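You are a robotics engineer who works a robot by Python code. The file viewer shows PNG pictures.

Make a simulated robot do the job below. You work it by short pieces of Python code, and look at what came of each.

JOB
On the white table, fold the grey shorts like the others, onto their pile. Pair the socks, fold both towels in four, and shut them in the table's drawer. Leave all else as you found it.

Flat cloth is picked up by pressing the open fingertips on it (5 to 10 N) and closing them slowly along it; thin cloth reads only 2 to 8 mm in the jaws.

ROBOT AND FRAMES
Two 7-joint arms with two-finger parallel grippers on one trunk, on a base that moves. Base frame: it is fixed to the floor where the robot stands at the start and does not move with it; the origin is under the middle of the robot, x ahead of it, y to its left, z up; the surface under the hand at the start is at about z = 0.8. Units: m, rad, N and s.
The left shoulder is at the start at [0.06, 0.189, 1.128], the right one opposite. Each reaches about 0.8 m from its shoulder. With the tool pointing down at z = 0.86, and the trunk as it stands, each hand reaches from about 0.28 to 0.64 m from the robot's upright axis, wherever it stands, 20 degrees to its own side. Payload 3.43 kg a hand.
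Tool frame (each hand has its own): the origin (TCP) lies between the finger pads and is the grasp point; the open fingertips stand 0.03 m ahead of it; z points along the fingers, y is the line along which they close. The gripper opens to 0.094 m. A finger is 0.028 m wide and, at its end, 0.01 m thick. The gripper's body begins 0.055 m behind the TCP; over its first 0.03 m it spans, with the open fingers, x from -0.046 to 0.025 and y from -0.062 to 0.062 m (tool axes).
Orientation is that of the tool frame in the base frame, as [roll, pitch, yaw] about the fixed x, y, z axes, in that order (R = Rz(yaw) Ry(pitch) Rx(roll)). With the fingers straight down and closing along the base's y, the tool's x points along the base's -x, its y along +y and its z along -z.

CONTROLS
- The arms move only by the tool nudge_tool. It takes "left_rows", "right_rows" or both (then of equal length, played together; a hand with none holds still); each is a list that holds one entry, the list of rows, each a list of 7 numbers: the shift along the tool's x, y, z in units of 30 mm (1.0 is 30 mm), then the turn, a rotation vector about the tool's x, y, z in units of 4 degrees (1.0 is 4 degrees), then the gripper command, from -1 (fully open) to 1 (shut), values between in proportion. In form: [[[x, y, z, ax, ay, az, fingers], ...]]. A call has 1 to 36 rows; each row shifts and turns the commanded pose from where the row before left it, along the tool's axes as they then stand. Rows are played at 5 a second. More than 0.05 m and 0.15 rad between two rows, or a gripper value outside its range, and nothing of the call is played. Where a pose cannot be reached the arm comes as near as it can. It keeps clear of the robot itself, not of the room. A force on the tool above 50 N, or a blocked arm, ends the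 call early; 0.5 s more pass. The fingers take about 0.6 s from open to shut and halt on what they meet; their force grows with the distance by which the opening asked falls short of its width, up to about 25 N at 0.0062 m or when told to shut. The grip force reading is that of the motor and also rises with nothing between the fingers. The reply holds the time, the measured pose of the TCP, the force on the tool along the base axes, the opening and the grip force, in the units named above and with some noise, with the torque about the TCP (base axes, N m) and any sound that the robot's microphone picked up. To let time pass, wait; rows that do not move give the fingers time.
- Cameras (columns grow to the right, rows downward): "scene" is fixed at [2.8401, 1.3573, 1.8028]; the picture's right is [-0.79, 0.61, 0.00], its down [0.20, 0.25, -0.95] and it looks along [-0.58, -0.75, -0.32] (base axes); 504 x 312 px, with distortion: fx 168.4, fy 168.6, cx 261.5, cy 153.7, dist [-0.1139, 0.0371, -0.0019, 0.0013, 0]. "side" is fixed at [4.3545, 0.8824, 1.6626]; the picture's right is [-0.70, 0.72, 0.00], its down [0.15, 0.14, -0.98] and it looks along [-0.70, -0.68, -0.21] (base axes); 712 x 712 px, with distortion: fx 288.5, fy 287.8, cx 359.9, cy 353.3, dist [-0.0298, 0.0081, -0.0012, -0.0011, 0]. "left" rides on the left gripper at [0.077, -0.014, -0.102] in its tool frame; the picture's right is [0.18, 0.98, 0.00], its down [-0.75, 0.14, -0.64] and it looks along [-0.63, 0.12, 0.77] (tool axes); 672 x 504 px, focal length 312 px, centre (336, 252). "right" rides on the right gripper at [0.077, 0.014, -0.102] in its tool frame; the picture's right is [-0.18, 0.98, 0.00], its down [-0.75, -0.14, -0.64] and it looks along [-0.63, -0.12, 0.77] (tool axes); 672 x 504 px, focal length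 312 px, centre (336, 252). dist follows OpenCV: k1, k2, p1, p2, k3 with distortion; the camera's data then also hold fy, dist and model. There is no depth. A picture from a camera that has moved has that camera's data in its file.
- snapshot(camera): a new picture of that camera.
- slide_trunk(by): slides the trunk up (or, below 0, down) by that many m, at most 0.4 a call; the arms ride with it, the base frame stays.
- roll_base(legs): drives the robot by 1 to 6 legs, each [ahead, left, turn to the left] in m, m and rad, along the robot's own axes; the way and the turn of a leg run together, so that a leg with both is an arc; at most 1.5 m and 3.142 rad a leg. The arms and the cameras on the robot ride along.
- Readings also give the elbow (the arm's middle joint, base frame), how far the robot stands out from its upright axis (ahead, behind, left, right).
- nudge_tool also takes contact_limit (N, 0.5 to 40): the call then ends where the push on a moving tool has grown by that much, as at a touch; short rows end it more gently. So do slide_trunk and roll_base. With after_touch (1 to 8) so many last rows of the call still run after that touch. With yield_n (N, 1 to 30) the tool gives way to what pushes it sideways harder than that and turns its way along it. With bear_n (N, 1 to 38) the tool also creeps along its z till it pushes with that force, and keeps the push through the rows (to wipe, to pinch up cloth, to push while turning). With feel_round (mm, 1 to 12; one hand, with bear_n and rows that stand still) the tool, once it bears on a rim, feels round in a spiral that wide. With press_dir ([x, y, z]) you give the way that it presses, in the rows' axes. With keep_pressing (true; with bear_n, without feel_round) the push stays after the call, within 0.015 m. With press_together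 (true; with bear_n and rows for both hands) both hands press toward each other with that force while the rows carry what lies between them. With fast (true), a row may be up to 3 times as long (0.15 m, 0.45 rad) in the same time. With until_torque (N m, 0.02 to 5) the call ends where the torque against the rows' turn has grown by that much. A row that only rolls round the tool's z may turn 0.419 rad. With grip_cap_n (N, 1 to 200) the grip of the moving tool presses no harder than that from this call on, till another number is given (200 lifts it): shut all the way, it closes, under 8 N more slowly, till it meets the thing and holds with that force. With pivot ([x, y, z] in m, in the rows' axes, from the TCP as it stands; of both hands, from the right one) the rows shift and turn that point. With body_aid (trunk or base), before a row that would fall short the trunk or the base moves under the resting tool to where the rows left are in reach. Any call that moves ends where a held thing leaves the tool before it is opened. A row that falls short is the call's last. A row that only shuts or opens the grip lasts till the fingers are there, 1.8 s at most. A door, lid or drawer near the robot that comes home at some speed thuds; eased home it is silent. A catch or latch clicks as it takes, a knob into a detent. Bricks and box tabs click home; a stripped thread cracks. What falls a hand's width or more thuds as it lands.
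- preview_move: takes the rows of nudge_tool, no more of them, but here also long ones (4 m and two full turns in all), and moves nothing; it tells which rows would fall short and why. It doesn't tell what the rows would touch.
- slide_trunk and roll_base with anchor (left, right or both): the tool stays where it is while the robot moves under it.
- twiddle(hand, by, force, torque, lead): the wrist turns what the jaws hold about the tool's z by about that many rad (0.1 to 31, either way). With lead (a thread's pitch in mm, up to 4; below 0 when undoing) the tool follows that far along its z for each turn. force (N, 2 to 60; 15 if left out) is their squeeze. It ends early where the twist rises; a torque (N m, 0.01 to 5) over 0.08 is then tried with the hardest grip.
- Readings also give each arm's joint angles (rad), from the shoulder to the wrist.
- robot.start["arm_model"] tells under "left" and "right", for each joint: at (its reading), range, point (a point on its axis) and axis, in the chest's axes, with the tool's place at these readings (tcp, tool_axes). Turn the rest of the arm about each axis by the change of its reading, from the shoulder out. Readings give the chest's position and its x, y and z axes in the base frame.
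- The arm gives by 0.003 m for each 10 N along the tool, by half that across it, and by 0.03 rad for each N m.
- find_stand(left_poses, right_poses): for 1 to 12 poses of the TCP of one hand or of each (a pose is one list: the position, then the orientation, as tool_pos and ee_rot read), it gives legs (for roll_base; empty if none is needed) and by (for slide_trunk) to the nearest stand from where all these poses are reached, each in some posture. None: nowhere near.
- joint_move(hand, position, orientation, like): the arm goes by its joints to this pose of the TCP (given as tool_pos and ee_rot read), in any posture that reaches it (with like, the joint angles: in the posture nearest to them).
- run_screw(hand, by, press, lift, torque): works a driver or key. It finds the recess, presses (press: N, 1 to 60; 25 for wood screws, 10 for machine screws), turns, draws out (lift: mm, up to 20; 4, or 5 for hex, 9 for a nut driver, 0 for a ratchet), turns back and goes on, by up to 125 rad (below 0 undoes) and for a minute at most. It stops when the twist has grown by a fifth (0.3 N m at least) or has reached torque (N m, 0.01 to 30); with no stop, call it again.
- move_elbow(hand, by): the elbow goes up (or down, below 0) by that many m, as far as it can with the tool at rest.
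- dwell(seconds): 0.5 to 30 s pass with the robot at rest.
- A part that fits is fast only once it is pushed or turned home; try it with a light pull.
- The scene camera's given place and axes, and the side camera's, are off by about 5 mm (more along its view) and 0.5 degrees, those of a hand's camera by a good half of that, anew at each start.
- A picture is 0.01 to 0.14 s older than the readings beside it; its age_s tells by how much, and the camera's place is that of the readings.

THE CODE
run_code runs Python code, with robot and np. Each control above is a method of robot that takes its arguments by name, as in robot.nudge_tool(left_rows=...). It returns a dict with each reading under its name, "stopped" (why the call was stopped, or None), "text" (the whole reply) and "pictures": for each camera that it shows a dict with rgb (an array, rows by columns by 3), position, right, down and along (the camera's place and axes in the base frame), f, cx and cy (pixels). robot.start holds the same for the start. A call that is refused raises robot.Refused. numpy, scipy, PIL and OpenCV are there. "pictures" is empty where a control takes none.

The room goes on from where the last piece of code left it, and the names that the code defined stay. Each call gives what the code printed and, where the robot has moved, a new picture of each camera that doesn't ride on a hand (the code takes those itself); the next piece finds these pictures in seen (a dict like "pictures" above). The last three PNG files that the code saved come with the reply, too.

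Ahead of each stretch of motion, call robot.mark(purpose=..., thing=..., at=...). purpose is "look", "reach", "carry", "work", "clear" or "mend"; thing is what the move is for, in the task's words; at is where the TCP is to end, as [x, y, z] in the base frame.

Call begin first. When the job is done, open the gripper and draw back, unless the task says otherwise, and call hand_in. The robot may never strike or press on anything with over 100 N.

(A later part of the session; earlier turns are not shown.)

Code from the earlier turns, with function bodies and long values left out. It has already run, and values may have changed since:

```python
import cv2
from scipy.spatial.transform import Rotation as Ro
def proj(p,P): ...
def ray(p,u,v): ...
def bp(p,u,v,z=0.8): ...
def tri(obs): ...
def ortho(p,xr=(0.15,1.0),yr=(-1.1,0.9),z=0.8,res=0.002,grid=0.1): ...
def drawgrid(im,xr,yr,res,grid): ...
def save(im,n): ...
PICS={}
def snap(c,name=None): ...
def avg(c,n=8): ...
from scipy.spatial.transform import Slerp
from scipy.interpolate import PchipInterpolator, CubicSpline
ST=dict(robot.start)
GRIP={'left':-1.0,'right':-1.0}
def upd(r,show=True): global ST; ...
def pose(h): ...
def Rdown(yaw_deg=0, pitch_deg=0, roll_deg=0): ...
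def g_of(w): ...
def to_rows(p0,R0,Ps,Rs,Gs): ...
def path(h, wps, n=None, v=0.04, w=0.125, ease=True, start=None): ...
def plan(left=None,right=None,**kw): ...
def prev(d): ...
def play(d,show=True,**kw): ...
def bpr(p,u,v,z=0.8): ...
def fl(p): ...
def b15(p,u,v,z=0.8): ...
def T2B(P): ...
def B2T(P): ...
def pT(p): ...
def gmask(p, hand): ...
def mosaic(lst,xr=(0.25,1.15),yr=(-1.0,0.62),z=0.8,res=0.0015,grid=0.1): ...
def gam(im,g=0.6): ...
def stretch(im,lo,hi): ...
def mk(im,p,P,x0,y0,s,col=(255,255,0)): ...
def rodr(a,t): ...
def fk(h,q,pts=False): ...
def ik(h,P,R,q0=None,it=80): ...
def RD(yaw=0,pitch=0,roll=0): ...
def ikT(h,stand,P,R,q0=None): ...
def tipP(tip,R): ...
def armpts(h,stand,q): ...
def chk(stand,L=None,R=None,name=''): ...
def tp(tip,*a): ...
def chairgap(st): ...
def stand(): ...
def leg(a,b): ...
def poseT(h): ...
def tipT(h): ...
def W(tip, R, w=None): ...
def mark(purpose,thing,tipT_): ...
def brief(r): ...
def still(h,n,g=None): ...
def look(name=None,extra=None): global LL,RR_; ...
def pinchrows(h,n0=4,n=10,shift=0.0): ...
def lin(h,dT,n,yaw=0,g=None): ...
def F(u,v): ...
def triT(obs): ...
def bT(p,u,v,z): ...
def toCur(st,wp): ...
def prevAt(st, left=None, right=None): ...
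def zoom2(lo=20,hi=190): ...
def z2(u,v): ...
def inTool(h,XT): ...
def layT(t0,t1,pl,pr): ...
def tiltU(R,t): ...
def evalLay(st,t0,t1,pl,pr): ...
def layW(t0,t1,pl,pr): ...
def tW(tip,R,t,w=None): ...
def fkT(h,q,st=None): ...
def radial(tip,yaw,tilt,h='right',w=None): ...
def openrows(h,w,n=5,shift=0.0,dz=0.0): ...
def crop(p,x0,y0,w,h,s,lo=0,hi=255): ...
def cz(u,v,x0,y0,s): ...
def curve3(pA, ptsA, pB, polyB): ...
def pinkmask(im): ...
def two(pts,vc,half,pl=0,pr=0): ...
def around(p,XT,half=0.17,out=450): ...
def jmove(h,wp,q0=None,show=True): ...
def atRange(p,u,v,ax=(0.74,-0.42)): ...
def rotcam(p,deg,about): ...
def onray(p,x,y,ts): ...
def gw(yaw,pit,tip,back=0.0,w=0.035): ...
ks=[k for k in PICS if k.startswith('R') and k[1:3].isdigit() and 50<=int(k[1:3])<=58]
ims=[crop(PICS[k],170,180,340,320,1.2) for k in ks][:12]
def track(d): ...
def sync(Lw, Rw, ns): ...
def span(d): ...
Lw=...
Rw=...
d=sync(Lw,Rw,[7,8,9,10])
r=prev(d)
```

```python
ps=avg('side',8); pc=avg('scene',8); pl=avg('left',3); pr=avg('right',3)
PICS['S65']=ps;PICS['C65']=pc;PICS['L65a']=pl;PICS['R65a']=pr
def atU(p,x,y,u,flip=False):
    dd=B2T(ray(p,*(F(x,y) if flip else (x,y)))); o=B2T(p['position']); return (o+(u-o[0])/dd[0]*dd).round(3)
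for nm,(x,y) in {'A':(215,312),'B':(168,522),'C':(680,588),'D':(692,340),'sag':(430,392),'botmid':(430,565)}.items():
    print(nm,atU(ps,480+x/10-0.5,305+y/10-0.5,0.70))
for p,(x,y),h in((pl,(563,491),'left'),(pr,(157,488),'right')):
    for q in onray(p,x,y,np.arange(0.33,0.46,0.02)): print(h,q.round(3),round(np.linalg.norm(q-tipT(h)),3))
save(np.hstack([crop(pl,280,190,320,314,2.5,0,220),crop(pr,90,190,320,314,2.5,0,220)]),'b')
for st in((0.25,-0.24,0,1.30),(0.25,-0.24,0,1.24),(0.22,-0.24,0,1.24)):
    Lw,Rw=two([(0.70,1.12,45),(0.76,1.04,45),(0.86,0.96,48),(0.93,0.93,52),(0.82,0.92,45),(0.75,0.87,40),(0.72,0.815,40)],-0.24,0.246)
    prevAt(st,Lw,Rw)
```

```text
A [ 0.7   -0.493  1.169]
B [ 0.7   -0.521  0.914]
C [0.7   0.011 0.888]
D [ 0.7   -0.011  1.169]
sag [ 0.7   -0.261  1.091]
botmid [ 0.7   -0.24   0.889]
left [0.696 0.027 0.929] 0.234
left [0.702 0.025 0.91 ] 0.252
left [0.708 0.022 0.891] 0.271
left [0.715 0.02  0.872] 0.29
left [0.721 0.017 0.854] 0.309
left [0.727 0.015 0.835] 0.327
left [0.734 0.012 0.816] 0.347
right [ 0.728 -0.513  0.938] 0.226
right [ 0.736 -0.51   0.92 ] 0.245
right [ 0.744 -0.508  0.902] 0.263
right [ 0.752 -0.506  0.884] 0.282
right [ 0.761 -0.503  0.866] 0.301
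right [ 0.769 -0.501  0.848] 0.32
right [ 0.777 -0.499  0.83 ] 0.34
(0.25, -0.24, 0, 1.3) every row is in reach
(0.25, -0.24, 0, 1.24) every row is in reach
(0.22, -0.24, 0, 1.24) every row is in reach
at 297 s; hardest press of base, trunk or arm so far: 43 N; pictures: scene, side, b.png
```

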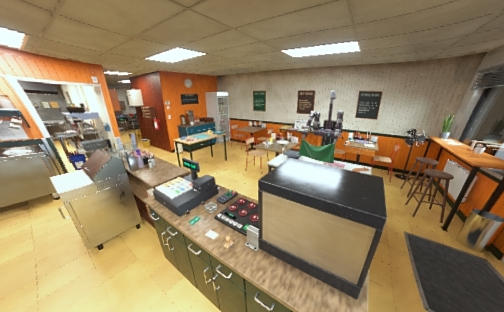

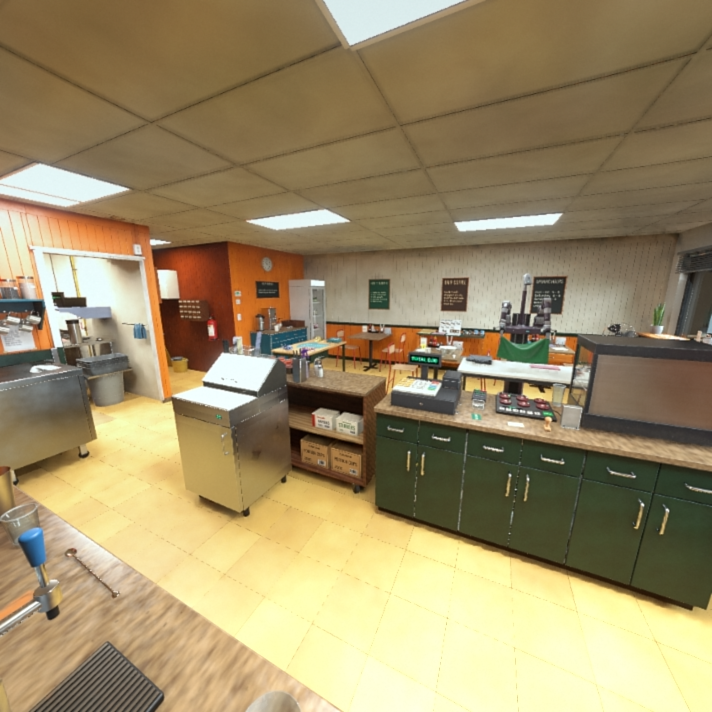

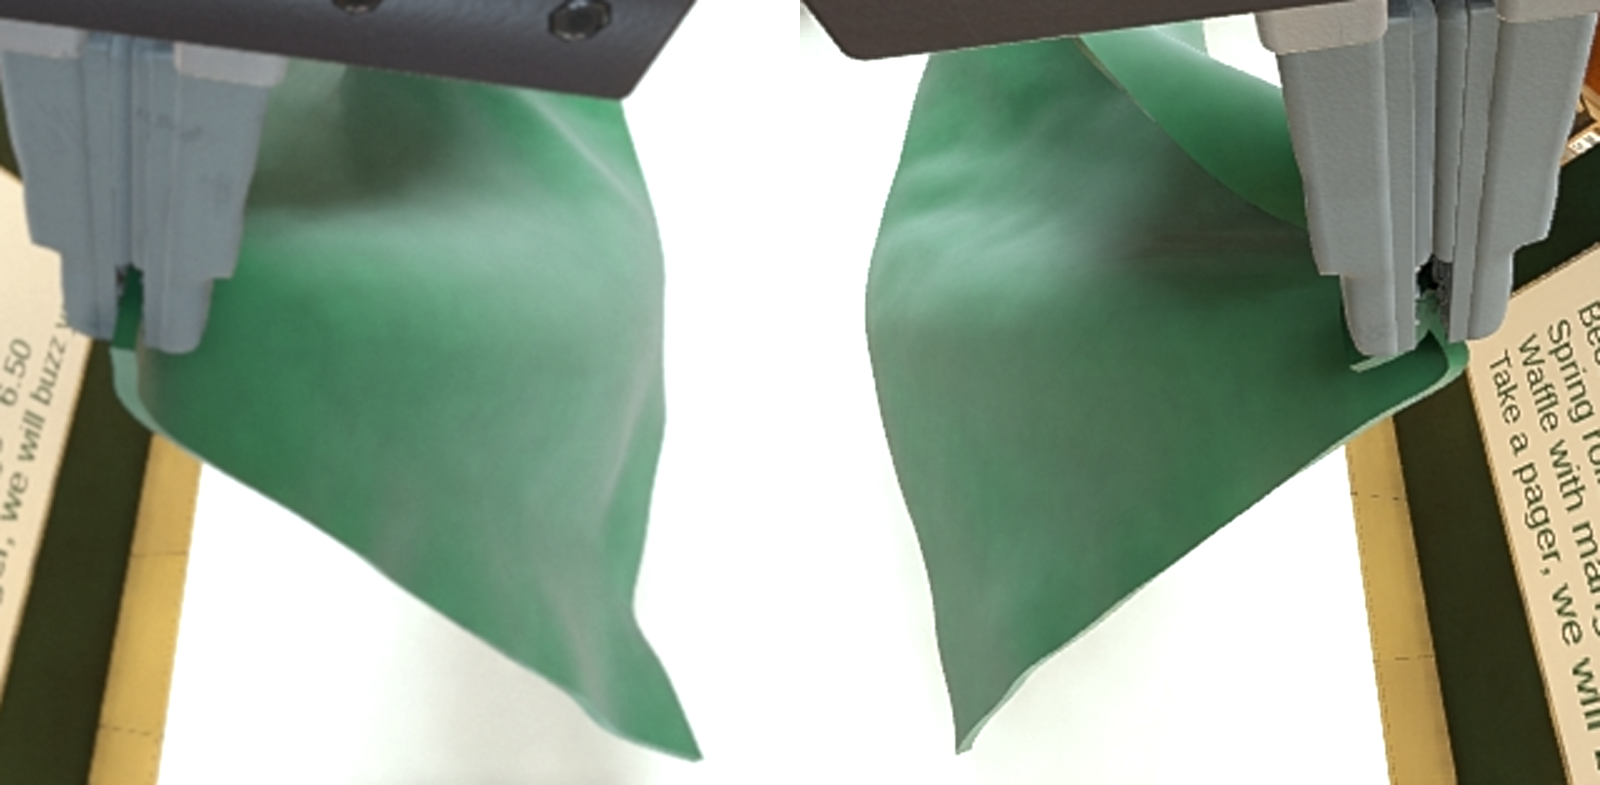

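```python
mark('work','green towel',[0.70,-0.24,1.13])
Lw,Rw=two([(0.69,1.135,45)],-0.24,0.2485)
d=sync(Lw,Rw,[4]); r=prev(d)
play(d)
r=upd(robot.roll_base(legs=[leg(stand(),(0.24,-0.24,0))],anchor='both'))
print(ST['right_joint angles'],ST['left_joint angles'])
look('66')
ps=avg('side',4); pc=avg('scene',4)
save(np.hstack([cv2.resize(ps['rgb'][305:385,480:560],None,fx=10,fy=10,interpolation=cv2.INTER_CUBIC),cv2.resize(pc['rgb'][115:179,285:349],None,fx=12.5,fy=12.5,interpolation=cv2.INTER_CUBIC)]),'c')
```

```text
5 rows; every row is in reach
t 298.4 stopped: None stand [ 0.12  -0.238 -0.246  1.334]
  left tipT [0.6893 0.0087 1.1355] z [ 0.71 -0.   -0.7 ] y [0.7  0.   0.71] F [-0.8 -0.8  0.2] open 0.0033 gf 16.4
  right tipT [ 0.6901 -0.4895  1.1354] z [ 0.71 -0.   -0.71] y [-0.71  0.   -0.71] F [-0.3 -0.1 -0.6] open 0.0041 gf 25.1
t 301.6 stopped: None stand [ 0.24  -0.24   0.002  1.334]
  left tipT [0.6905 0.0083 1.1352] z [ 0.71 -0.01 -0.7 ] y [0.7  0.   0.71] F [-0.8 -0.8  0.1] open 0.0033 gf 16.3
  right tipT [ 0.6904 -0.4898  1.1353] z [ 0.71 -0.   -0.71] y [-0.71 -0.   -0.71] F [ 0.1 -0.1 -0.8] open 0.0041 gf 24.5
[0.262, -0.316, 1.312, 1.777, -0.443, -0.44, -1.353] [0.267, 0.442, 0.293, 2.416, -0.272, -0.799, -1.569]
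at 302 s; hardest press of base, trunk or arm so far: 43 N; pictures: scene, side, a.png, c.png
```

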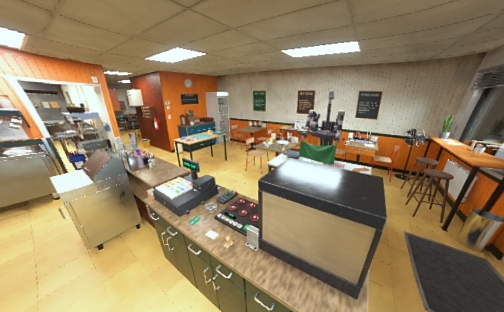

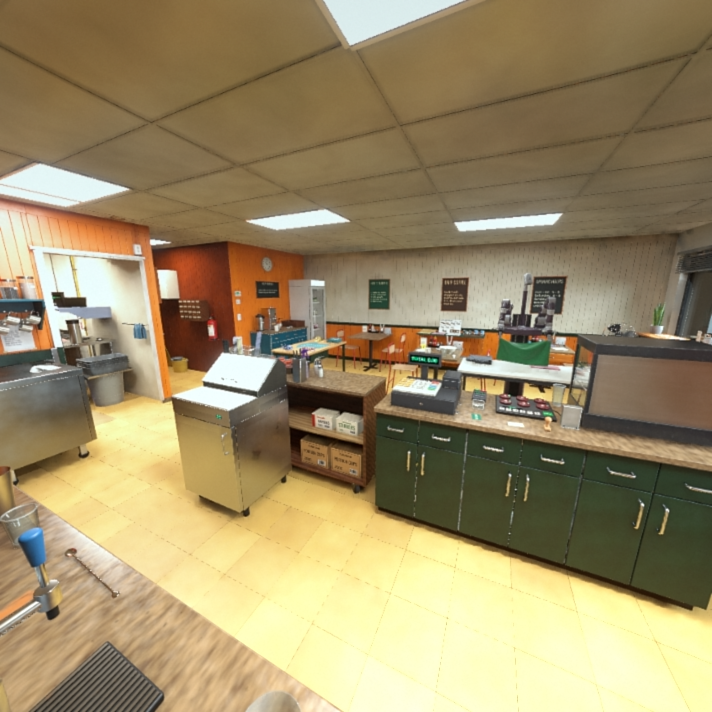

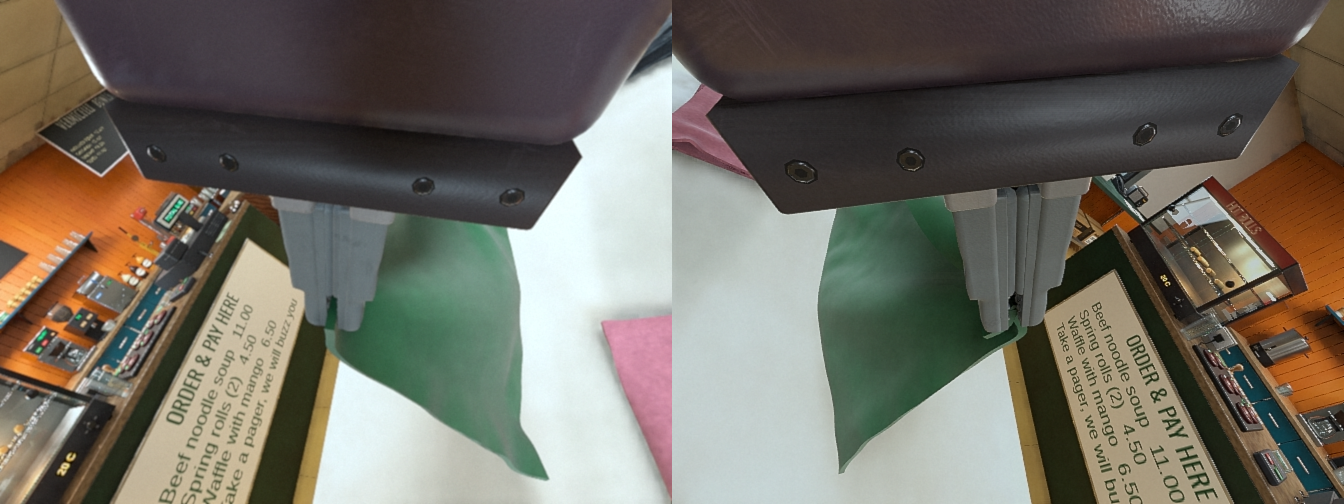

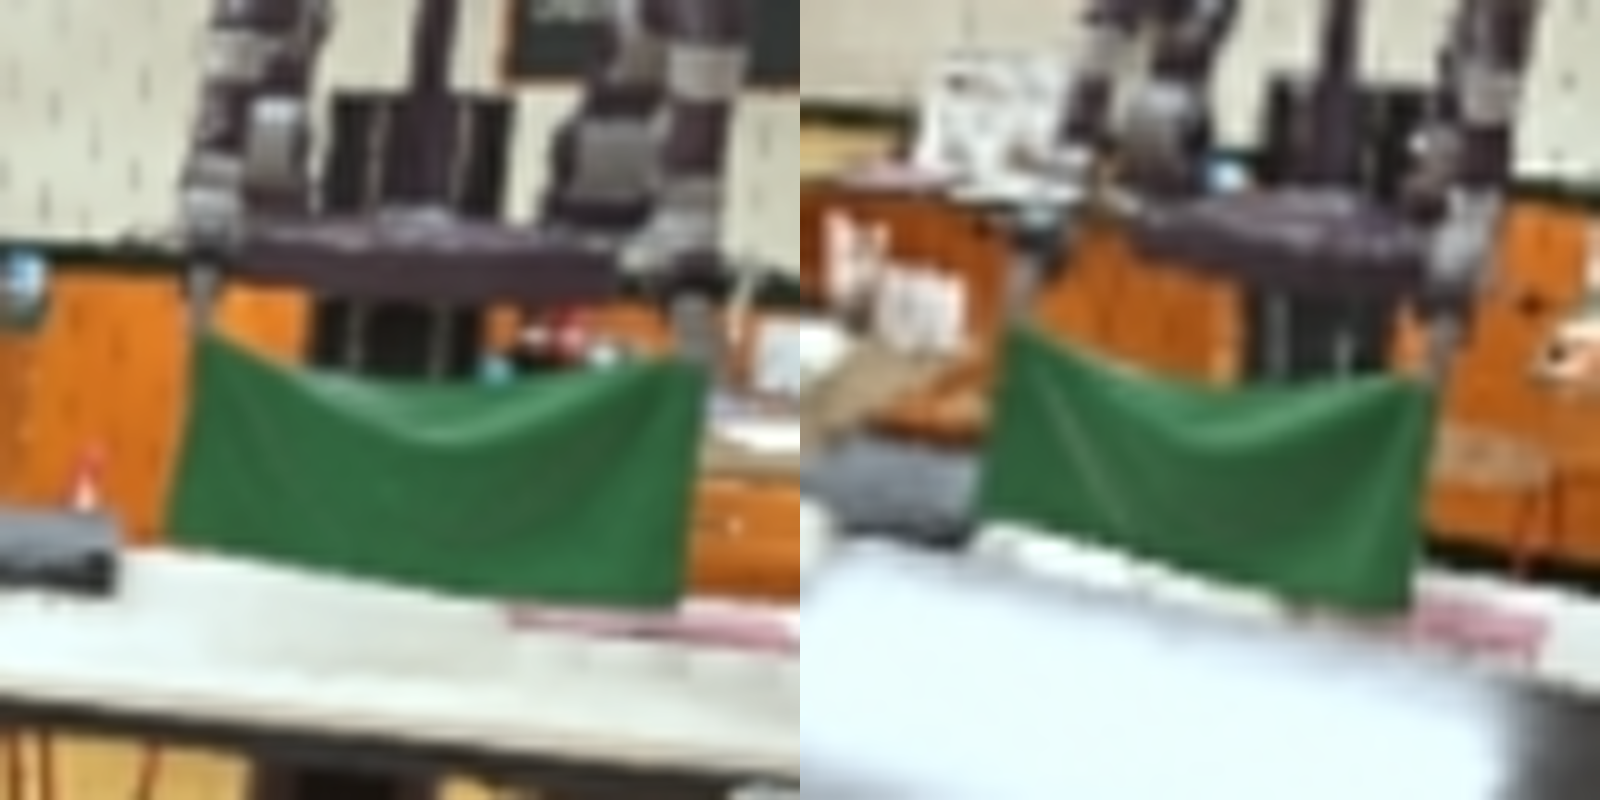

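```python
for p0 in((0.665,1.095,40),(0.68,1.09,42)):
    Lw,Rw=two([p0,(0.73,1.055,42),(0.81,0.995,45),(0.895,0.935,48),(0.83,0.915,45),(0.76,0.87,42),(0.73,0.815,40)],-0.24,0.253)
    d=sync(Lw,Rw,[4,4,5,5,4,5,4]); r=prev(d)
```

```text
32 rows; every row is in reach
32 rows; every row is in reach
at 302 s; hardest press of base, trunk or arm so far: 43 N; pictures: scene, side
```

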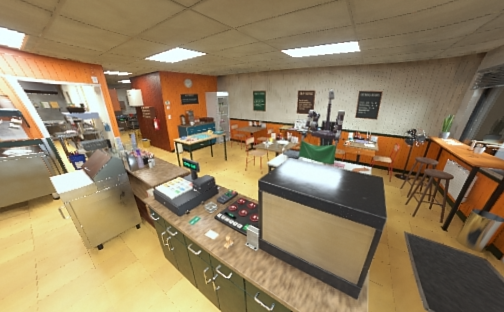

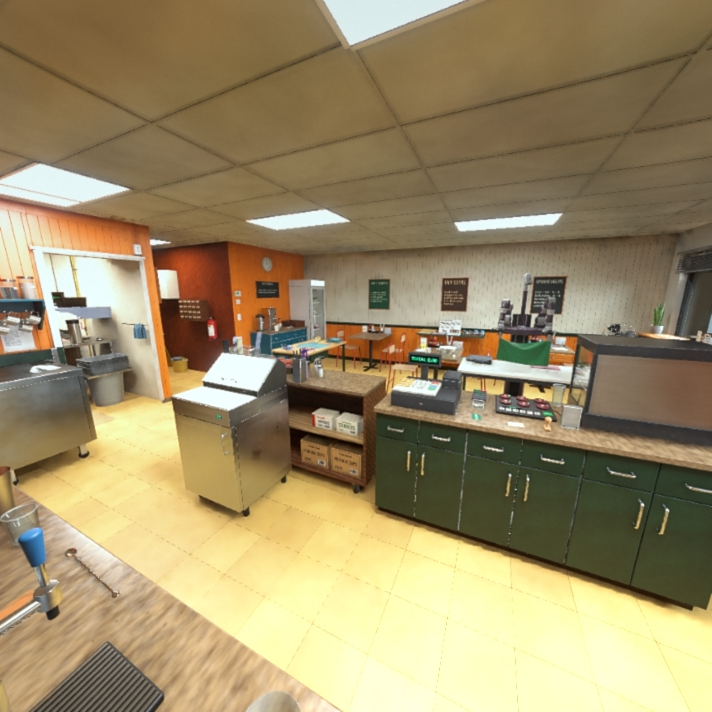

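```python
Lw,Rw=two([(0.665,1.095,40),(0.73,1.055,42),(0.81,0.995,45),(0.895,0.935,48)],-0.24,0.253)
d=sync(Lw,Rw,[5,4,5,5]); r=prev(d)
mark('work','green towel',[0.895,-0.24,0.935])
play(d)
look('67')
ps=avg('side',4); pc=avg('scene',4)
save(np.hstack([cv2.resize(ps['rgb'][320:400,480:560],None,fx=10,fy=10,interpolation=cv2.INTER_CUBIC),cv2.resize(pc['rgb'][125:189,285:349],None,fx=12.5,fy=12.5,interpolation=cv2.INTER_CUBIC)]),'c')
```

```text
20 rows; every row is in reach
t 307.2 stopped: None stand [ 0.241 -0.24   0.007  1.325]
  left tipT [0.8936 0.0129 0.9349] z [ 0.74  0.   -0.67] y [ 0.67 -0.    0.74] F [-0.4 -0.3  0. ] open 0.0033 gf 15.9
  right tipT [ 0.8951 -0.4928  0.9352] z [ 0.74 -0.   -0.67] y [-0.67  0.   -0.74] F [-0.1 -0.2 -0.6] open 0.0041 gf 24.6
at 308 s; hardest press of base, trunk or arm so far: 43 N; pictures: scene, side, a.png, c.png
```

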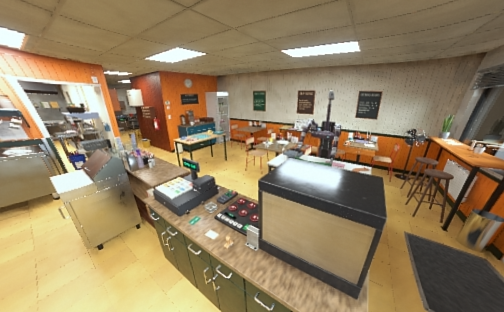

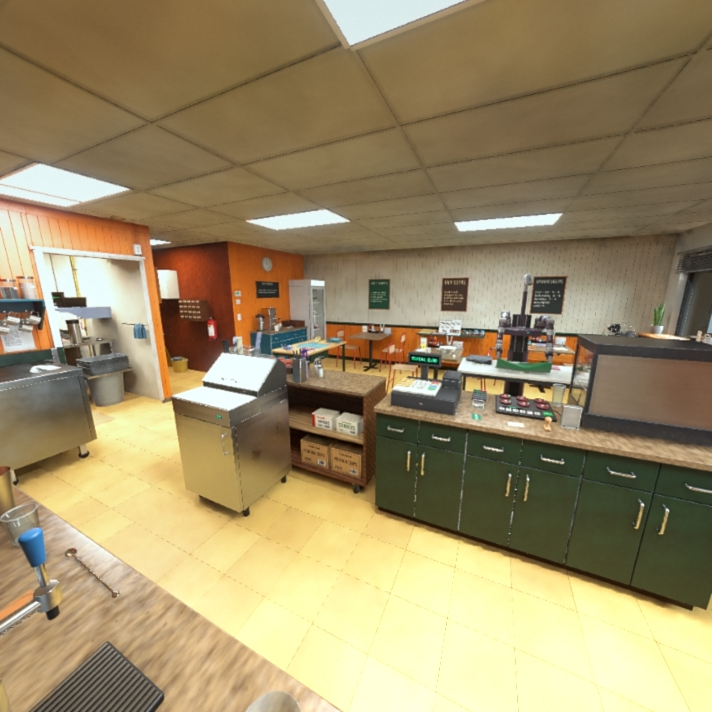

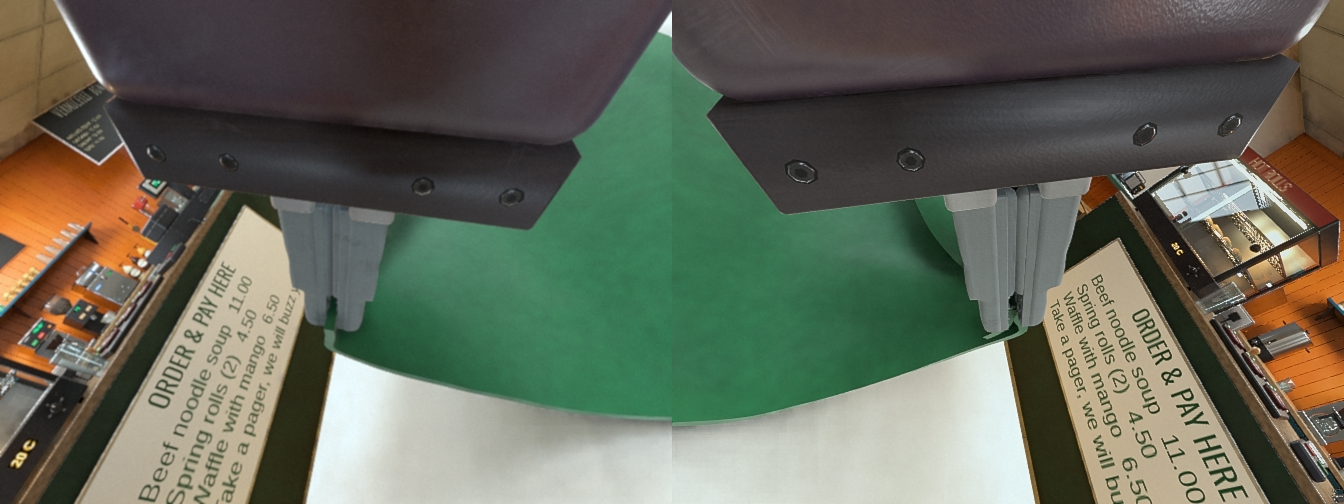

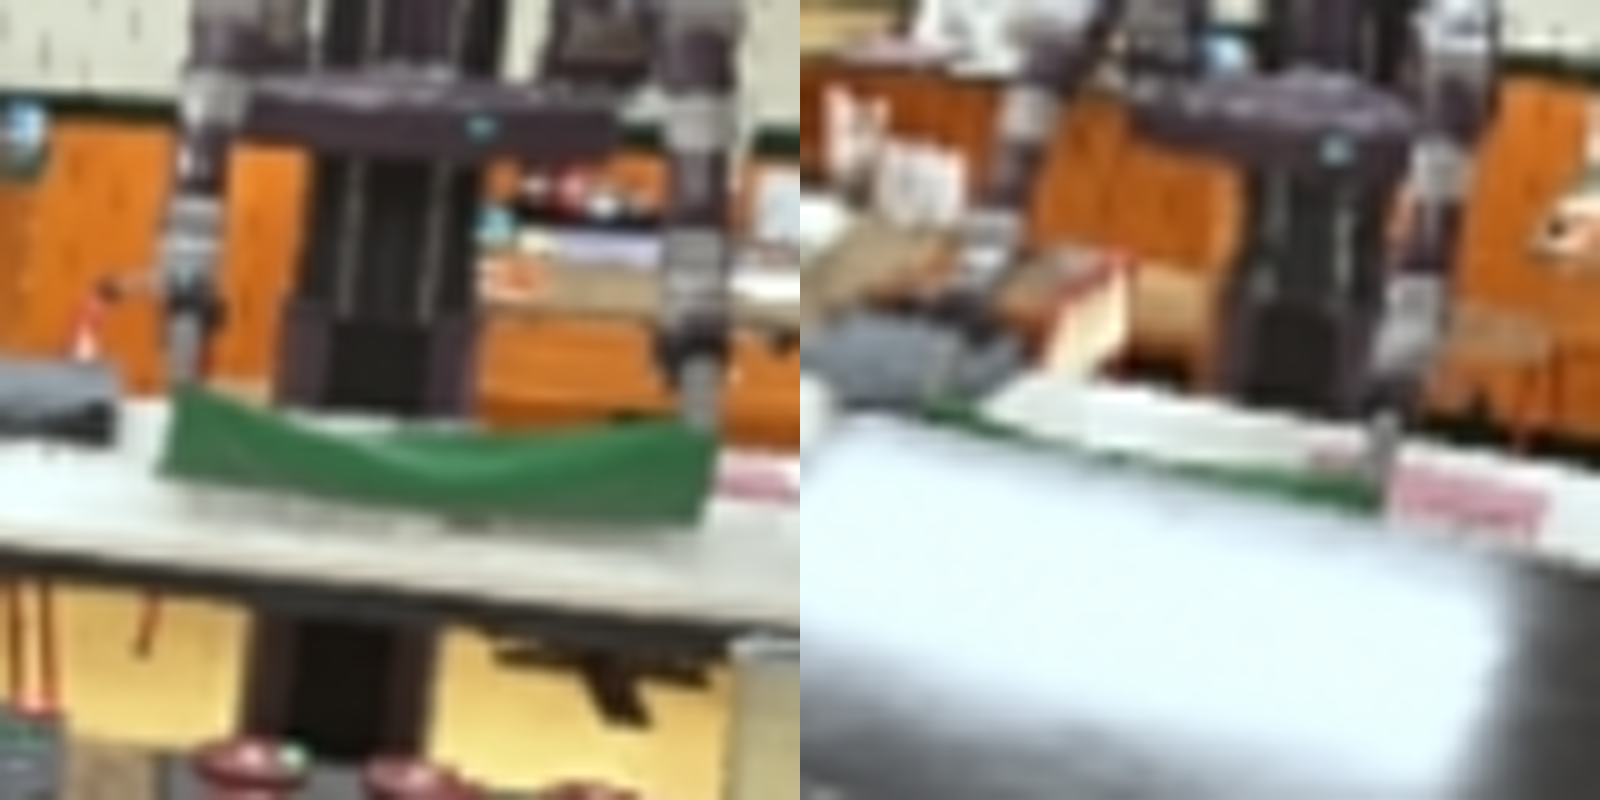

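```python
pl=avg('left',3); pr=avg('right',3)
save(np.hstack([crop(pl,572,0,100,100,6),crop(pr,0,0,100,100,6)]),'b')
for x,y in((659,32),(671,39),(671,417),(620,415),(560,408)): print('L',bT(pl,x,y,0.803))
for x,y in((0,422),(40,420),(80,414),(0,55)): print('R',bT(pr,x,y,0.803))
```

```text
L [ 0.7062 -0.2598  0.803 ]
L [ 0.7058 -0.2408  0.803 ]
L [0.806  0.0313 0.803 ]
L [0.8239 0.0298 0.803 ]
L [0.849  0.0252 0.803 ]
R [ 0.8078 -0.511   0.803 ]
R [ 0.8214 -0.5099  0.803 ]
R [ 0.8366 -0.5067  0.803 ]
R [ 0.7154 -0.2553  0.803 ]
at 308 s; hardest press of base, trunk or arm so far: 43 N; pictures: b.png
```

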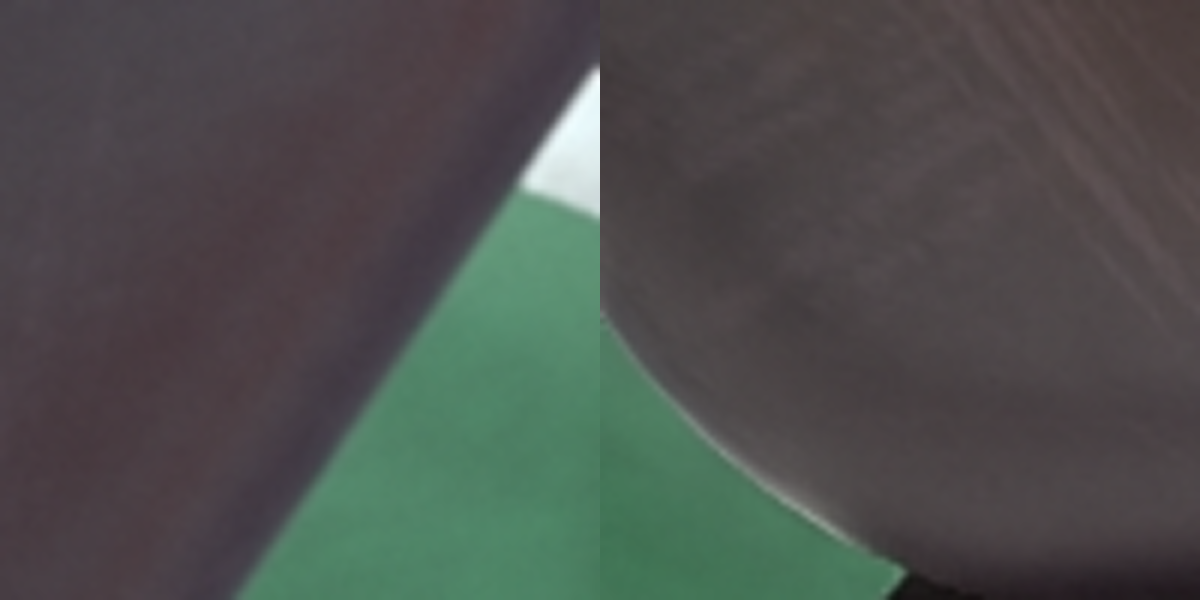

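```python
Lw,Rw=two([(0.83,0.918,45),(0.77,0.878,42),(0.745,0.848,41)],-0.24,0.2535)
d=sync(Lw,Rw,[4,4,3]); r=prev(d)
mark('work','green towel',[0.725,-0.24,0.815])
play(d)
look('68')
```

```text
12 rows; every row is in reach
t 310.9 stopped: None stand [ 0.24  -0.24   0.007  1.325]
  left tipT [0.746  0.0134 0.8476] z [ 0.66 -0.   -0.75] y [0.75 0.   0.66] F [-1.  -0.6  0.4] open 0.0033 gf 16.6
  right tipT [ 0.7459 -0.4935  0.847 ] z [ 0.66 -0.   -0.75] y [-0.75 -0.   -0.66] F [ 0.1 -0.3 -0.3] open 0.0041 gf 25.0
at 311 s; hardest press of base, trunk or arm so far: 43 N; pictures: scene, side, a.png
```

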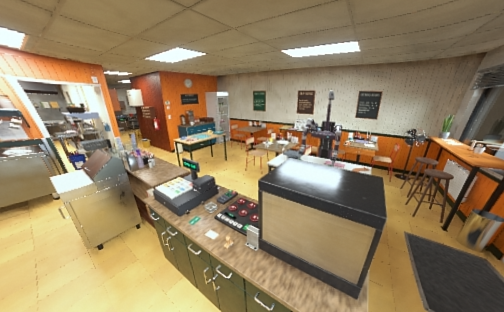

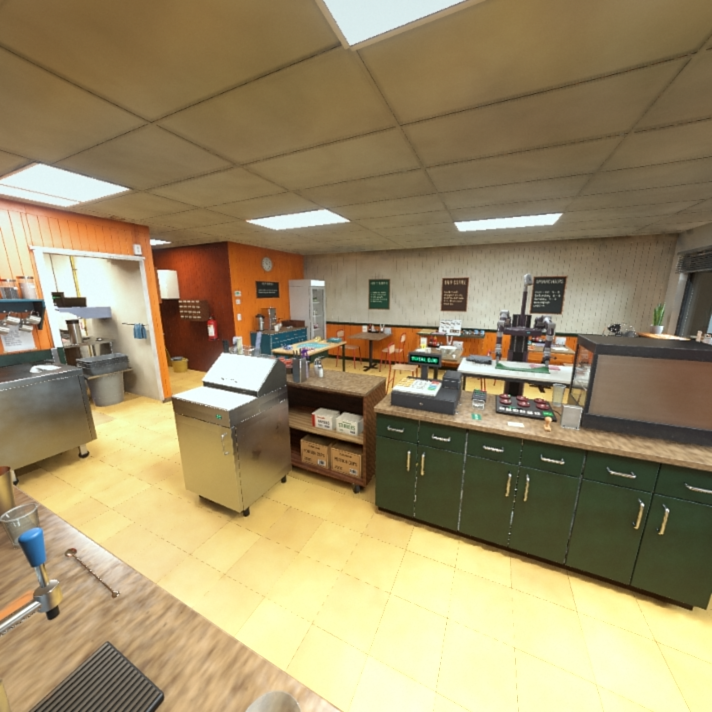

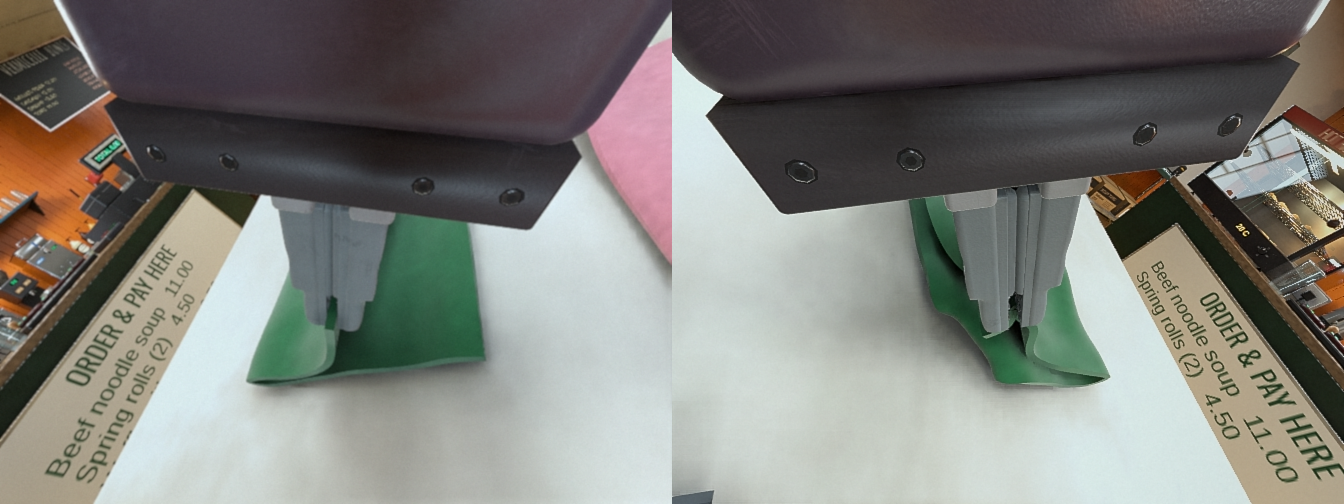

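```python
pl=avg('left',4); pr=avg('right',4); PICS['L68a']=pl; PICS['R68a']=pr
save(crop(pr,215,190,240,210,6,0,220),'b')
save(crop(pl,230,190,280,210,5,0,220),'c')
for x,y in((485,359),(470,225),(248,380)): print('L',bT(pl,x,y,0.803))
for x,y in((237,203),(250,260),(260,305),(293,328),(328,383),(375,385),(437,377)): print('R',bT(pr,x,y,0.804))
```

```text
L [0.6942 0.0298 0.803 ]
L [ 0.6936 -0.052   0.803 ]
L [0.873  0.0265 0.803 ]
R [ 0.7154 -0.3974  0.804 ]
R [ 0.7248 -0.4446  0.804 ]
R [ 0.7306 -0.475   0.804 ]
R [ 0.7521 -0.4851  0.804 ]
R [ 0.7725 -0.5151  0.804 ]
R [ 0.8128 -0.5137  0.804 ]
R [ 0.8938 -0.5024  0.804 ]
at 311 s; hardest press of base, trunk or arm so far: 43 N; pictures: b.png, c.png
```

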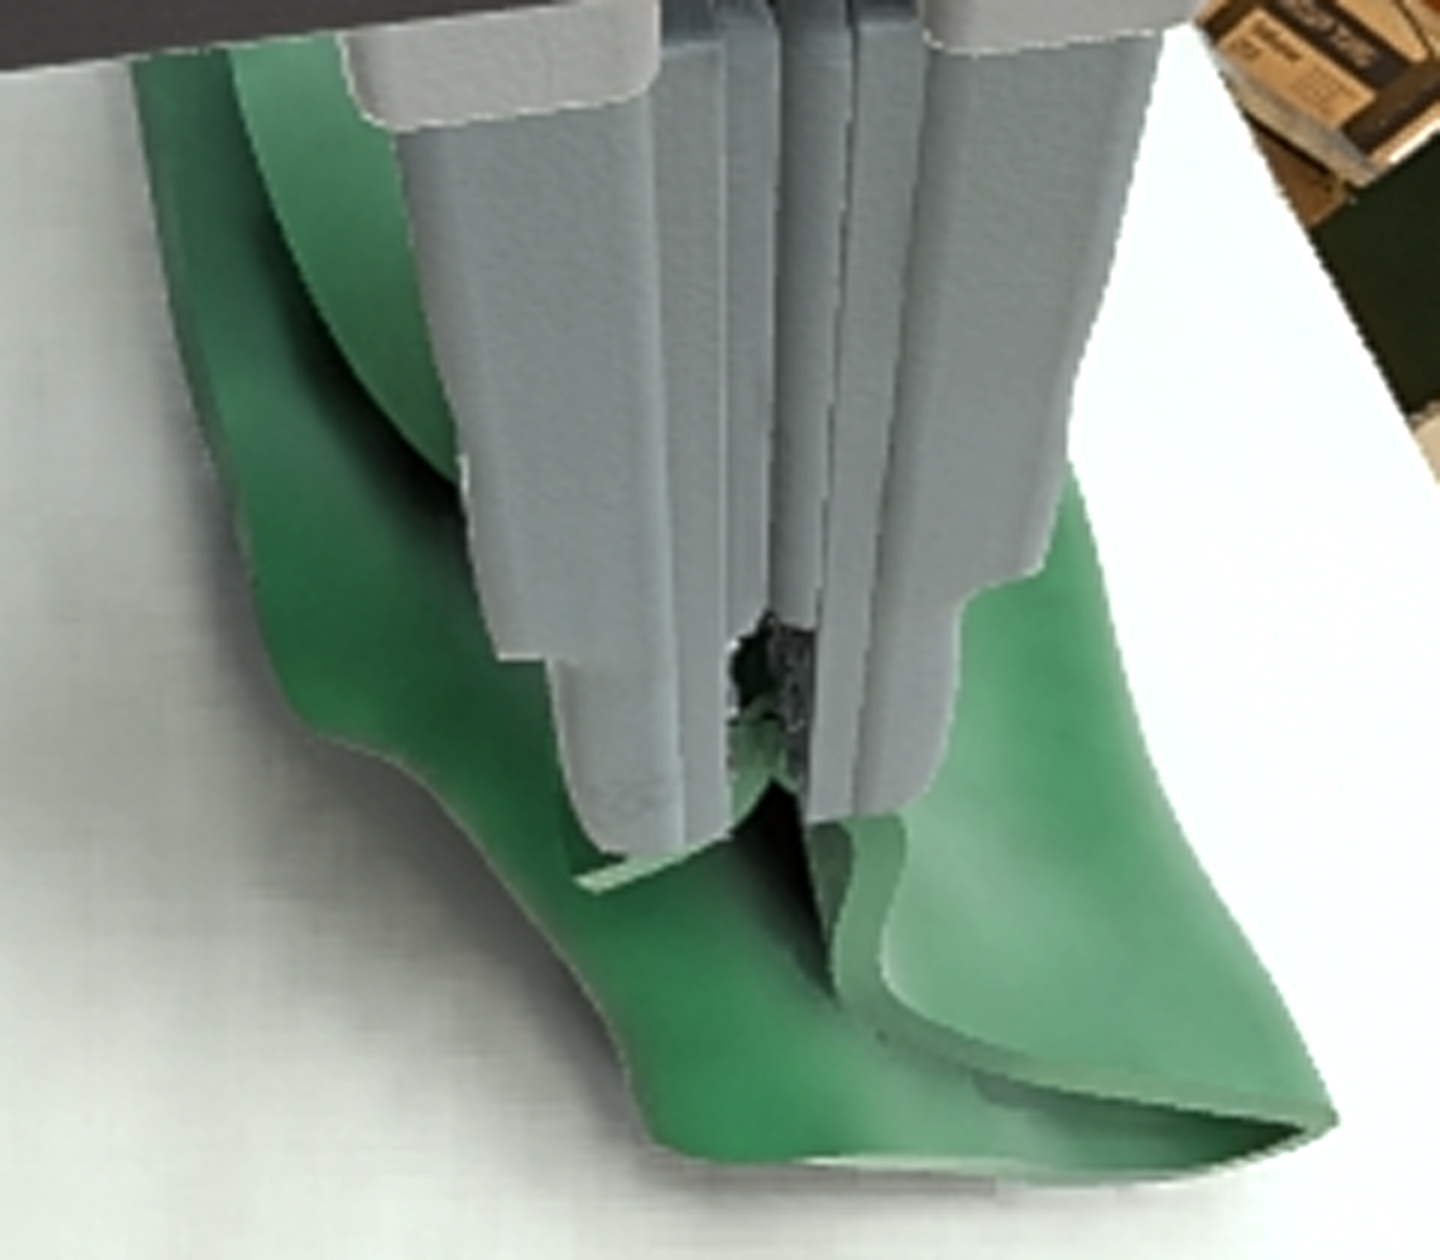

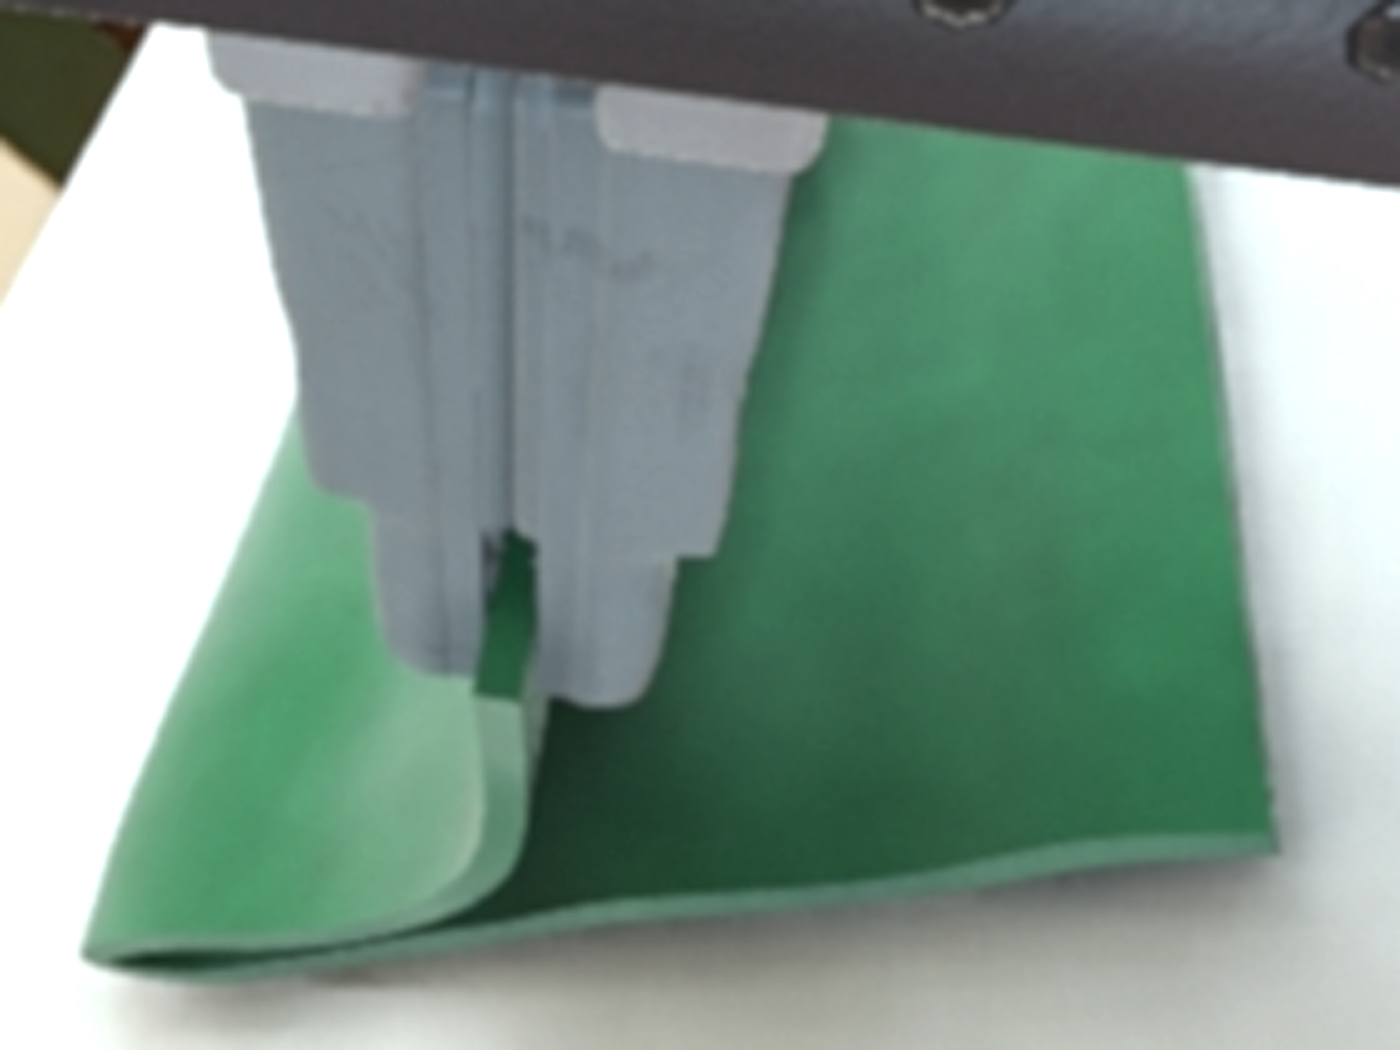

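```python
Lw=[tW([0.711,0.0134,0.814],RD(-90),42)]; Rw=[tW([0.735,-0.4945,0.818],RD(90),42)]
d=sync(Lw,Rw,[4]); r=prev(d)
play(d)
look('69')
save(np.hstack([crop(LL,230,190,260,210,3,0,220),crop(RR_,215,190,260,210,3,0,220)]),'b')
```

```text
5 rows; every row is in reach
t 312.4 stopped: None stand [ 0.24  -0.241  0.002  1.325]
  left tipT [0.7122 0.0128 0.8154] z [ 0.67  0.01 -0.74] y [ 0.74 -0.    0.67] F [0.3 0.2 3.7] open 0.0034 gf 16.5
  right tipT [ 0.735  -0.4945  0.8181] z [ 0.67  0.   -0.74] y [-0.74  0.   -0.67] F [ 0.3 -0.4  0. ] open 0.0041 gf 25.5
at 312 s; hardest press of base, trunk or arm so far: 43 N; pictures: scene, side, a.png, b.png
```

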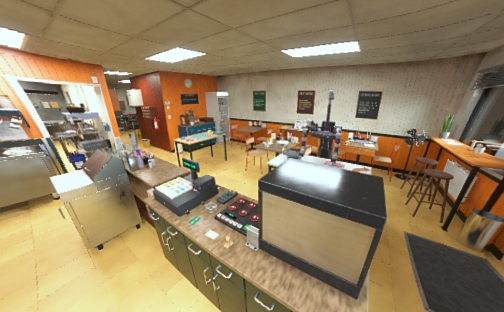

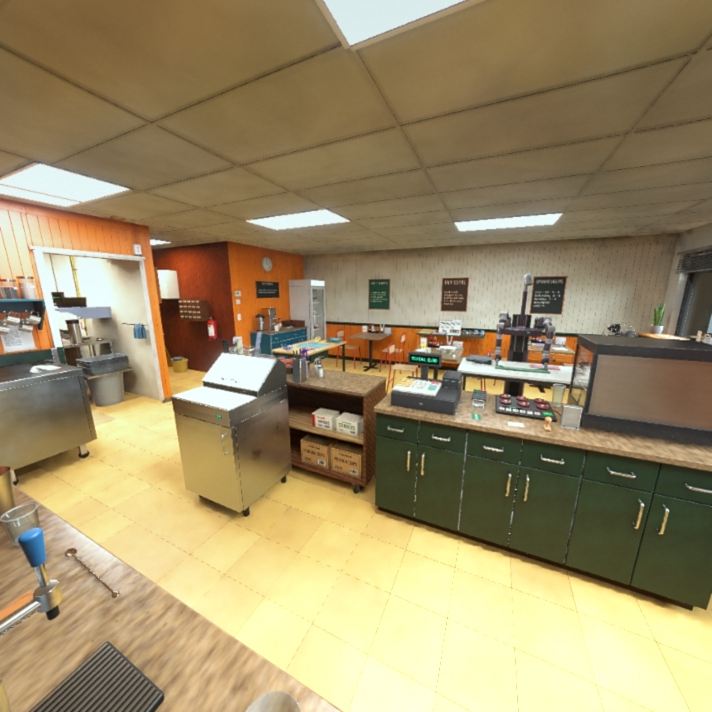

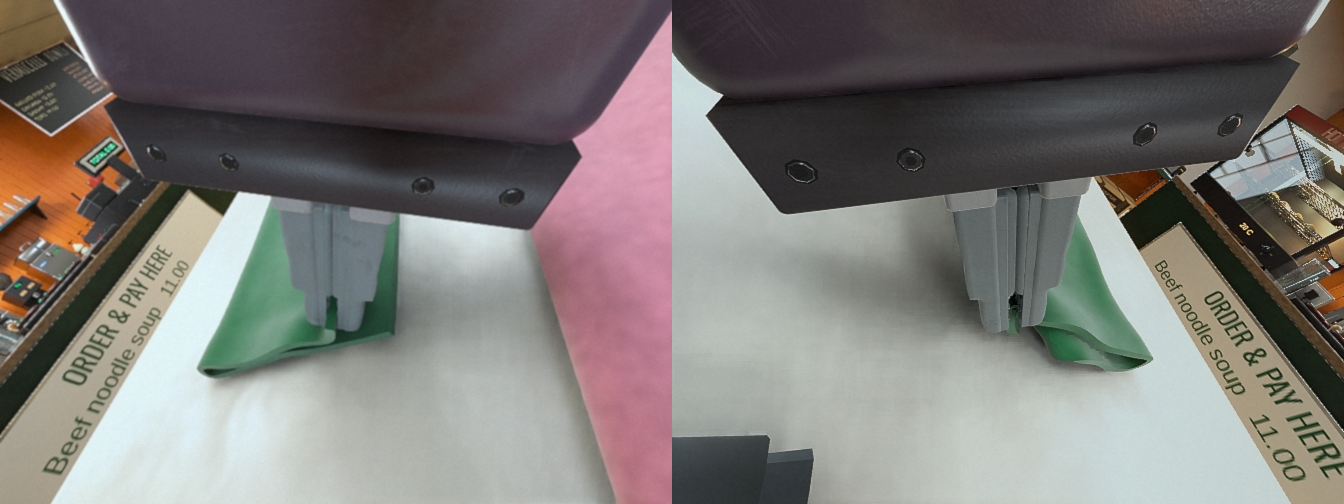

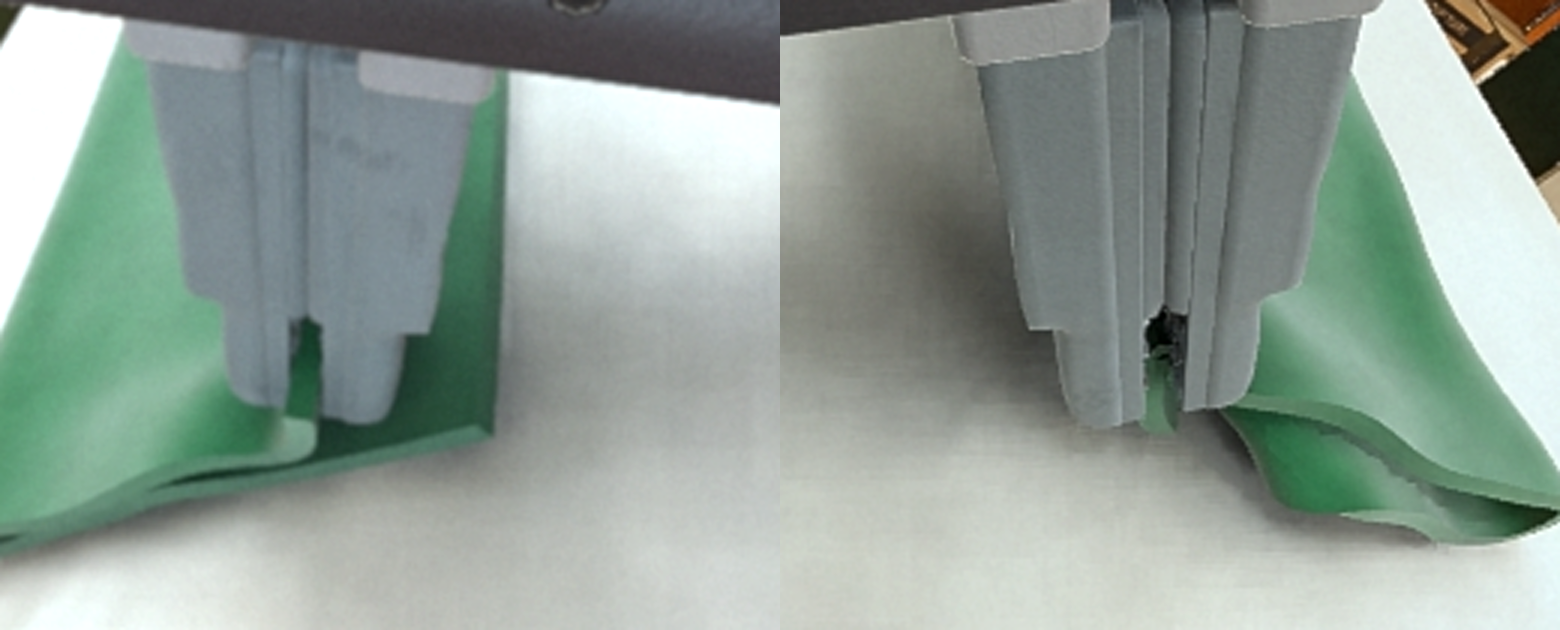

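```python
mark('clear','green towel',[0.66,-0.24,0.89])
def relrows(h,sgn,w=0.022,back=0.03):
    rows=openrows(h,w,4,sgn*(w/2+0.002))
    return rows+[[0,0,-back/2/0.03,0,0,0,g_of(w)]]*2
d={'left':relrows('left',1),'right':relrows('right',-1)}
play(d)
look('70')
save(np.hstack([crop(LL,200,190,260,230,3,0,220),crop(RR_,235,190,260,230,3,0,220)]),'b')
```

```text
t 314.9 stopped: None stand [ 0.24  -0.24   0.007  1.325]
  left tipT [0.7012 0.0133 0.8447] z [ 0.67  0.   -0.74] y [0.74 0.   0.67] F [-0.8 -0.4  0.3] open 0.022 gf 0.0
  right tipT [ 0.7237 -0.4946  0.8492] z [ 0.67  0.   -0.75] y [-0.75  0.   -0.67] F [-0.  -0.4 -0.2] open 0.0223 gf 0.0
at 315 s; hardest press of base, trunk or arm so far: 43 N; pictures: scene, side, a.png, b.png
```

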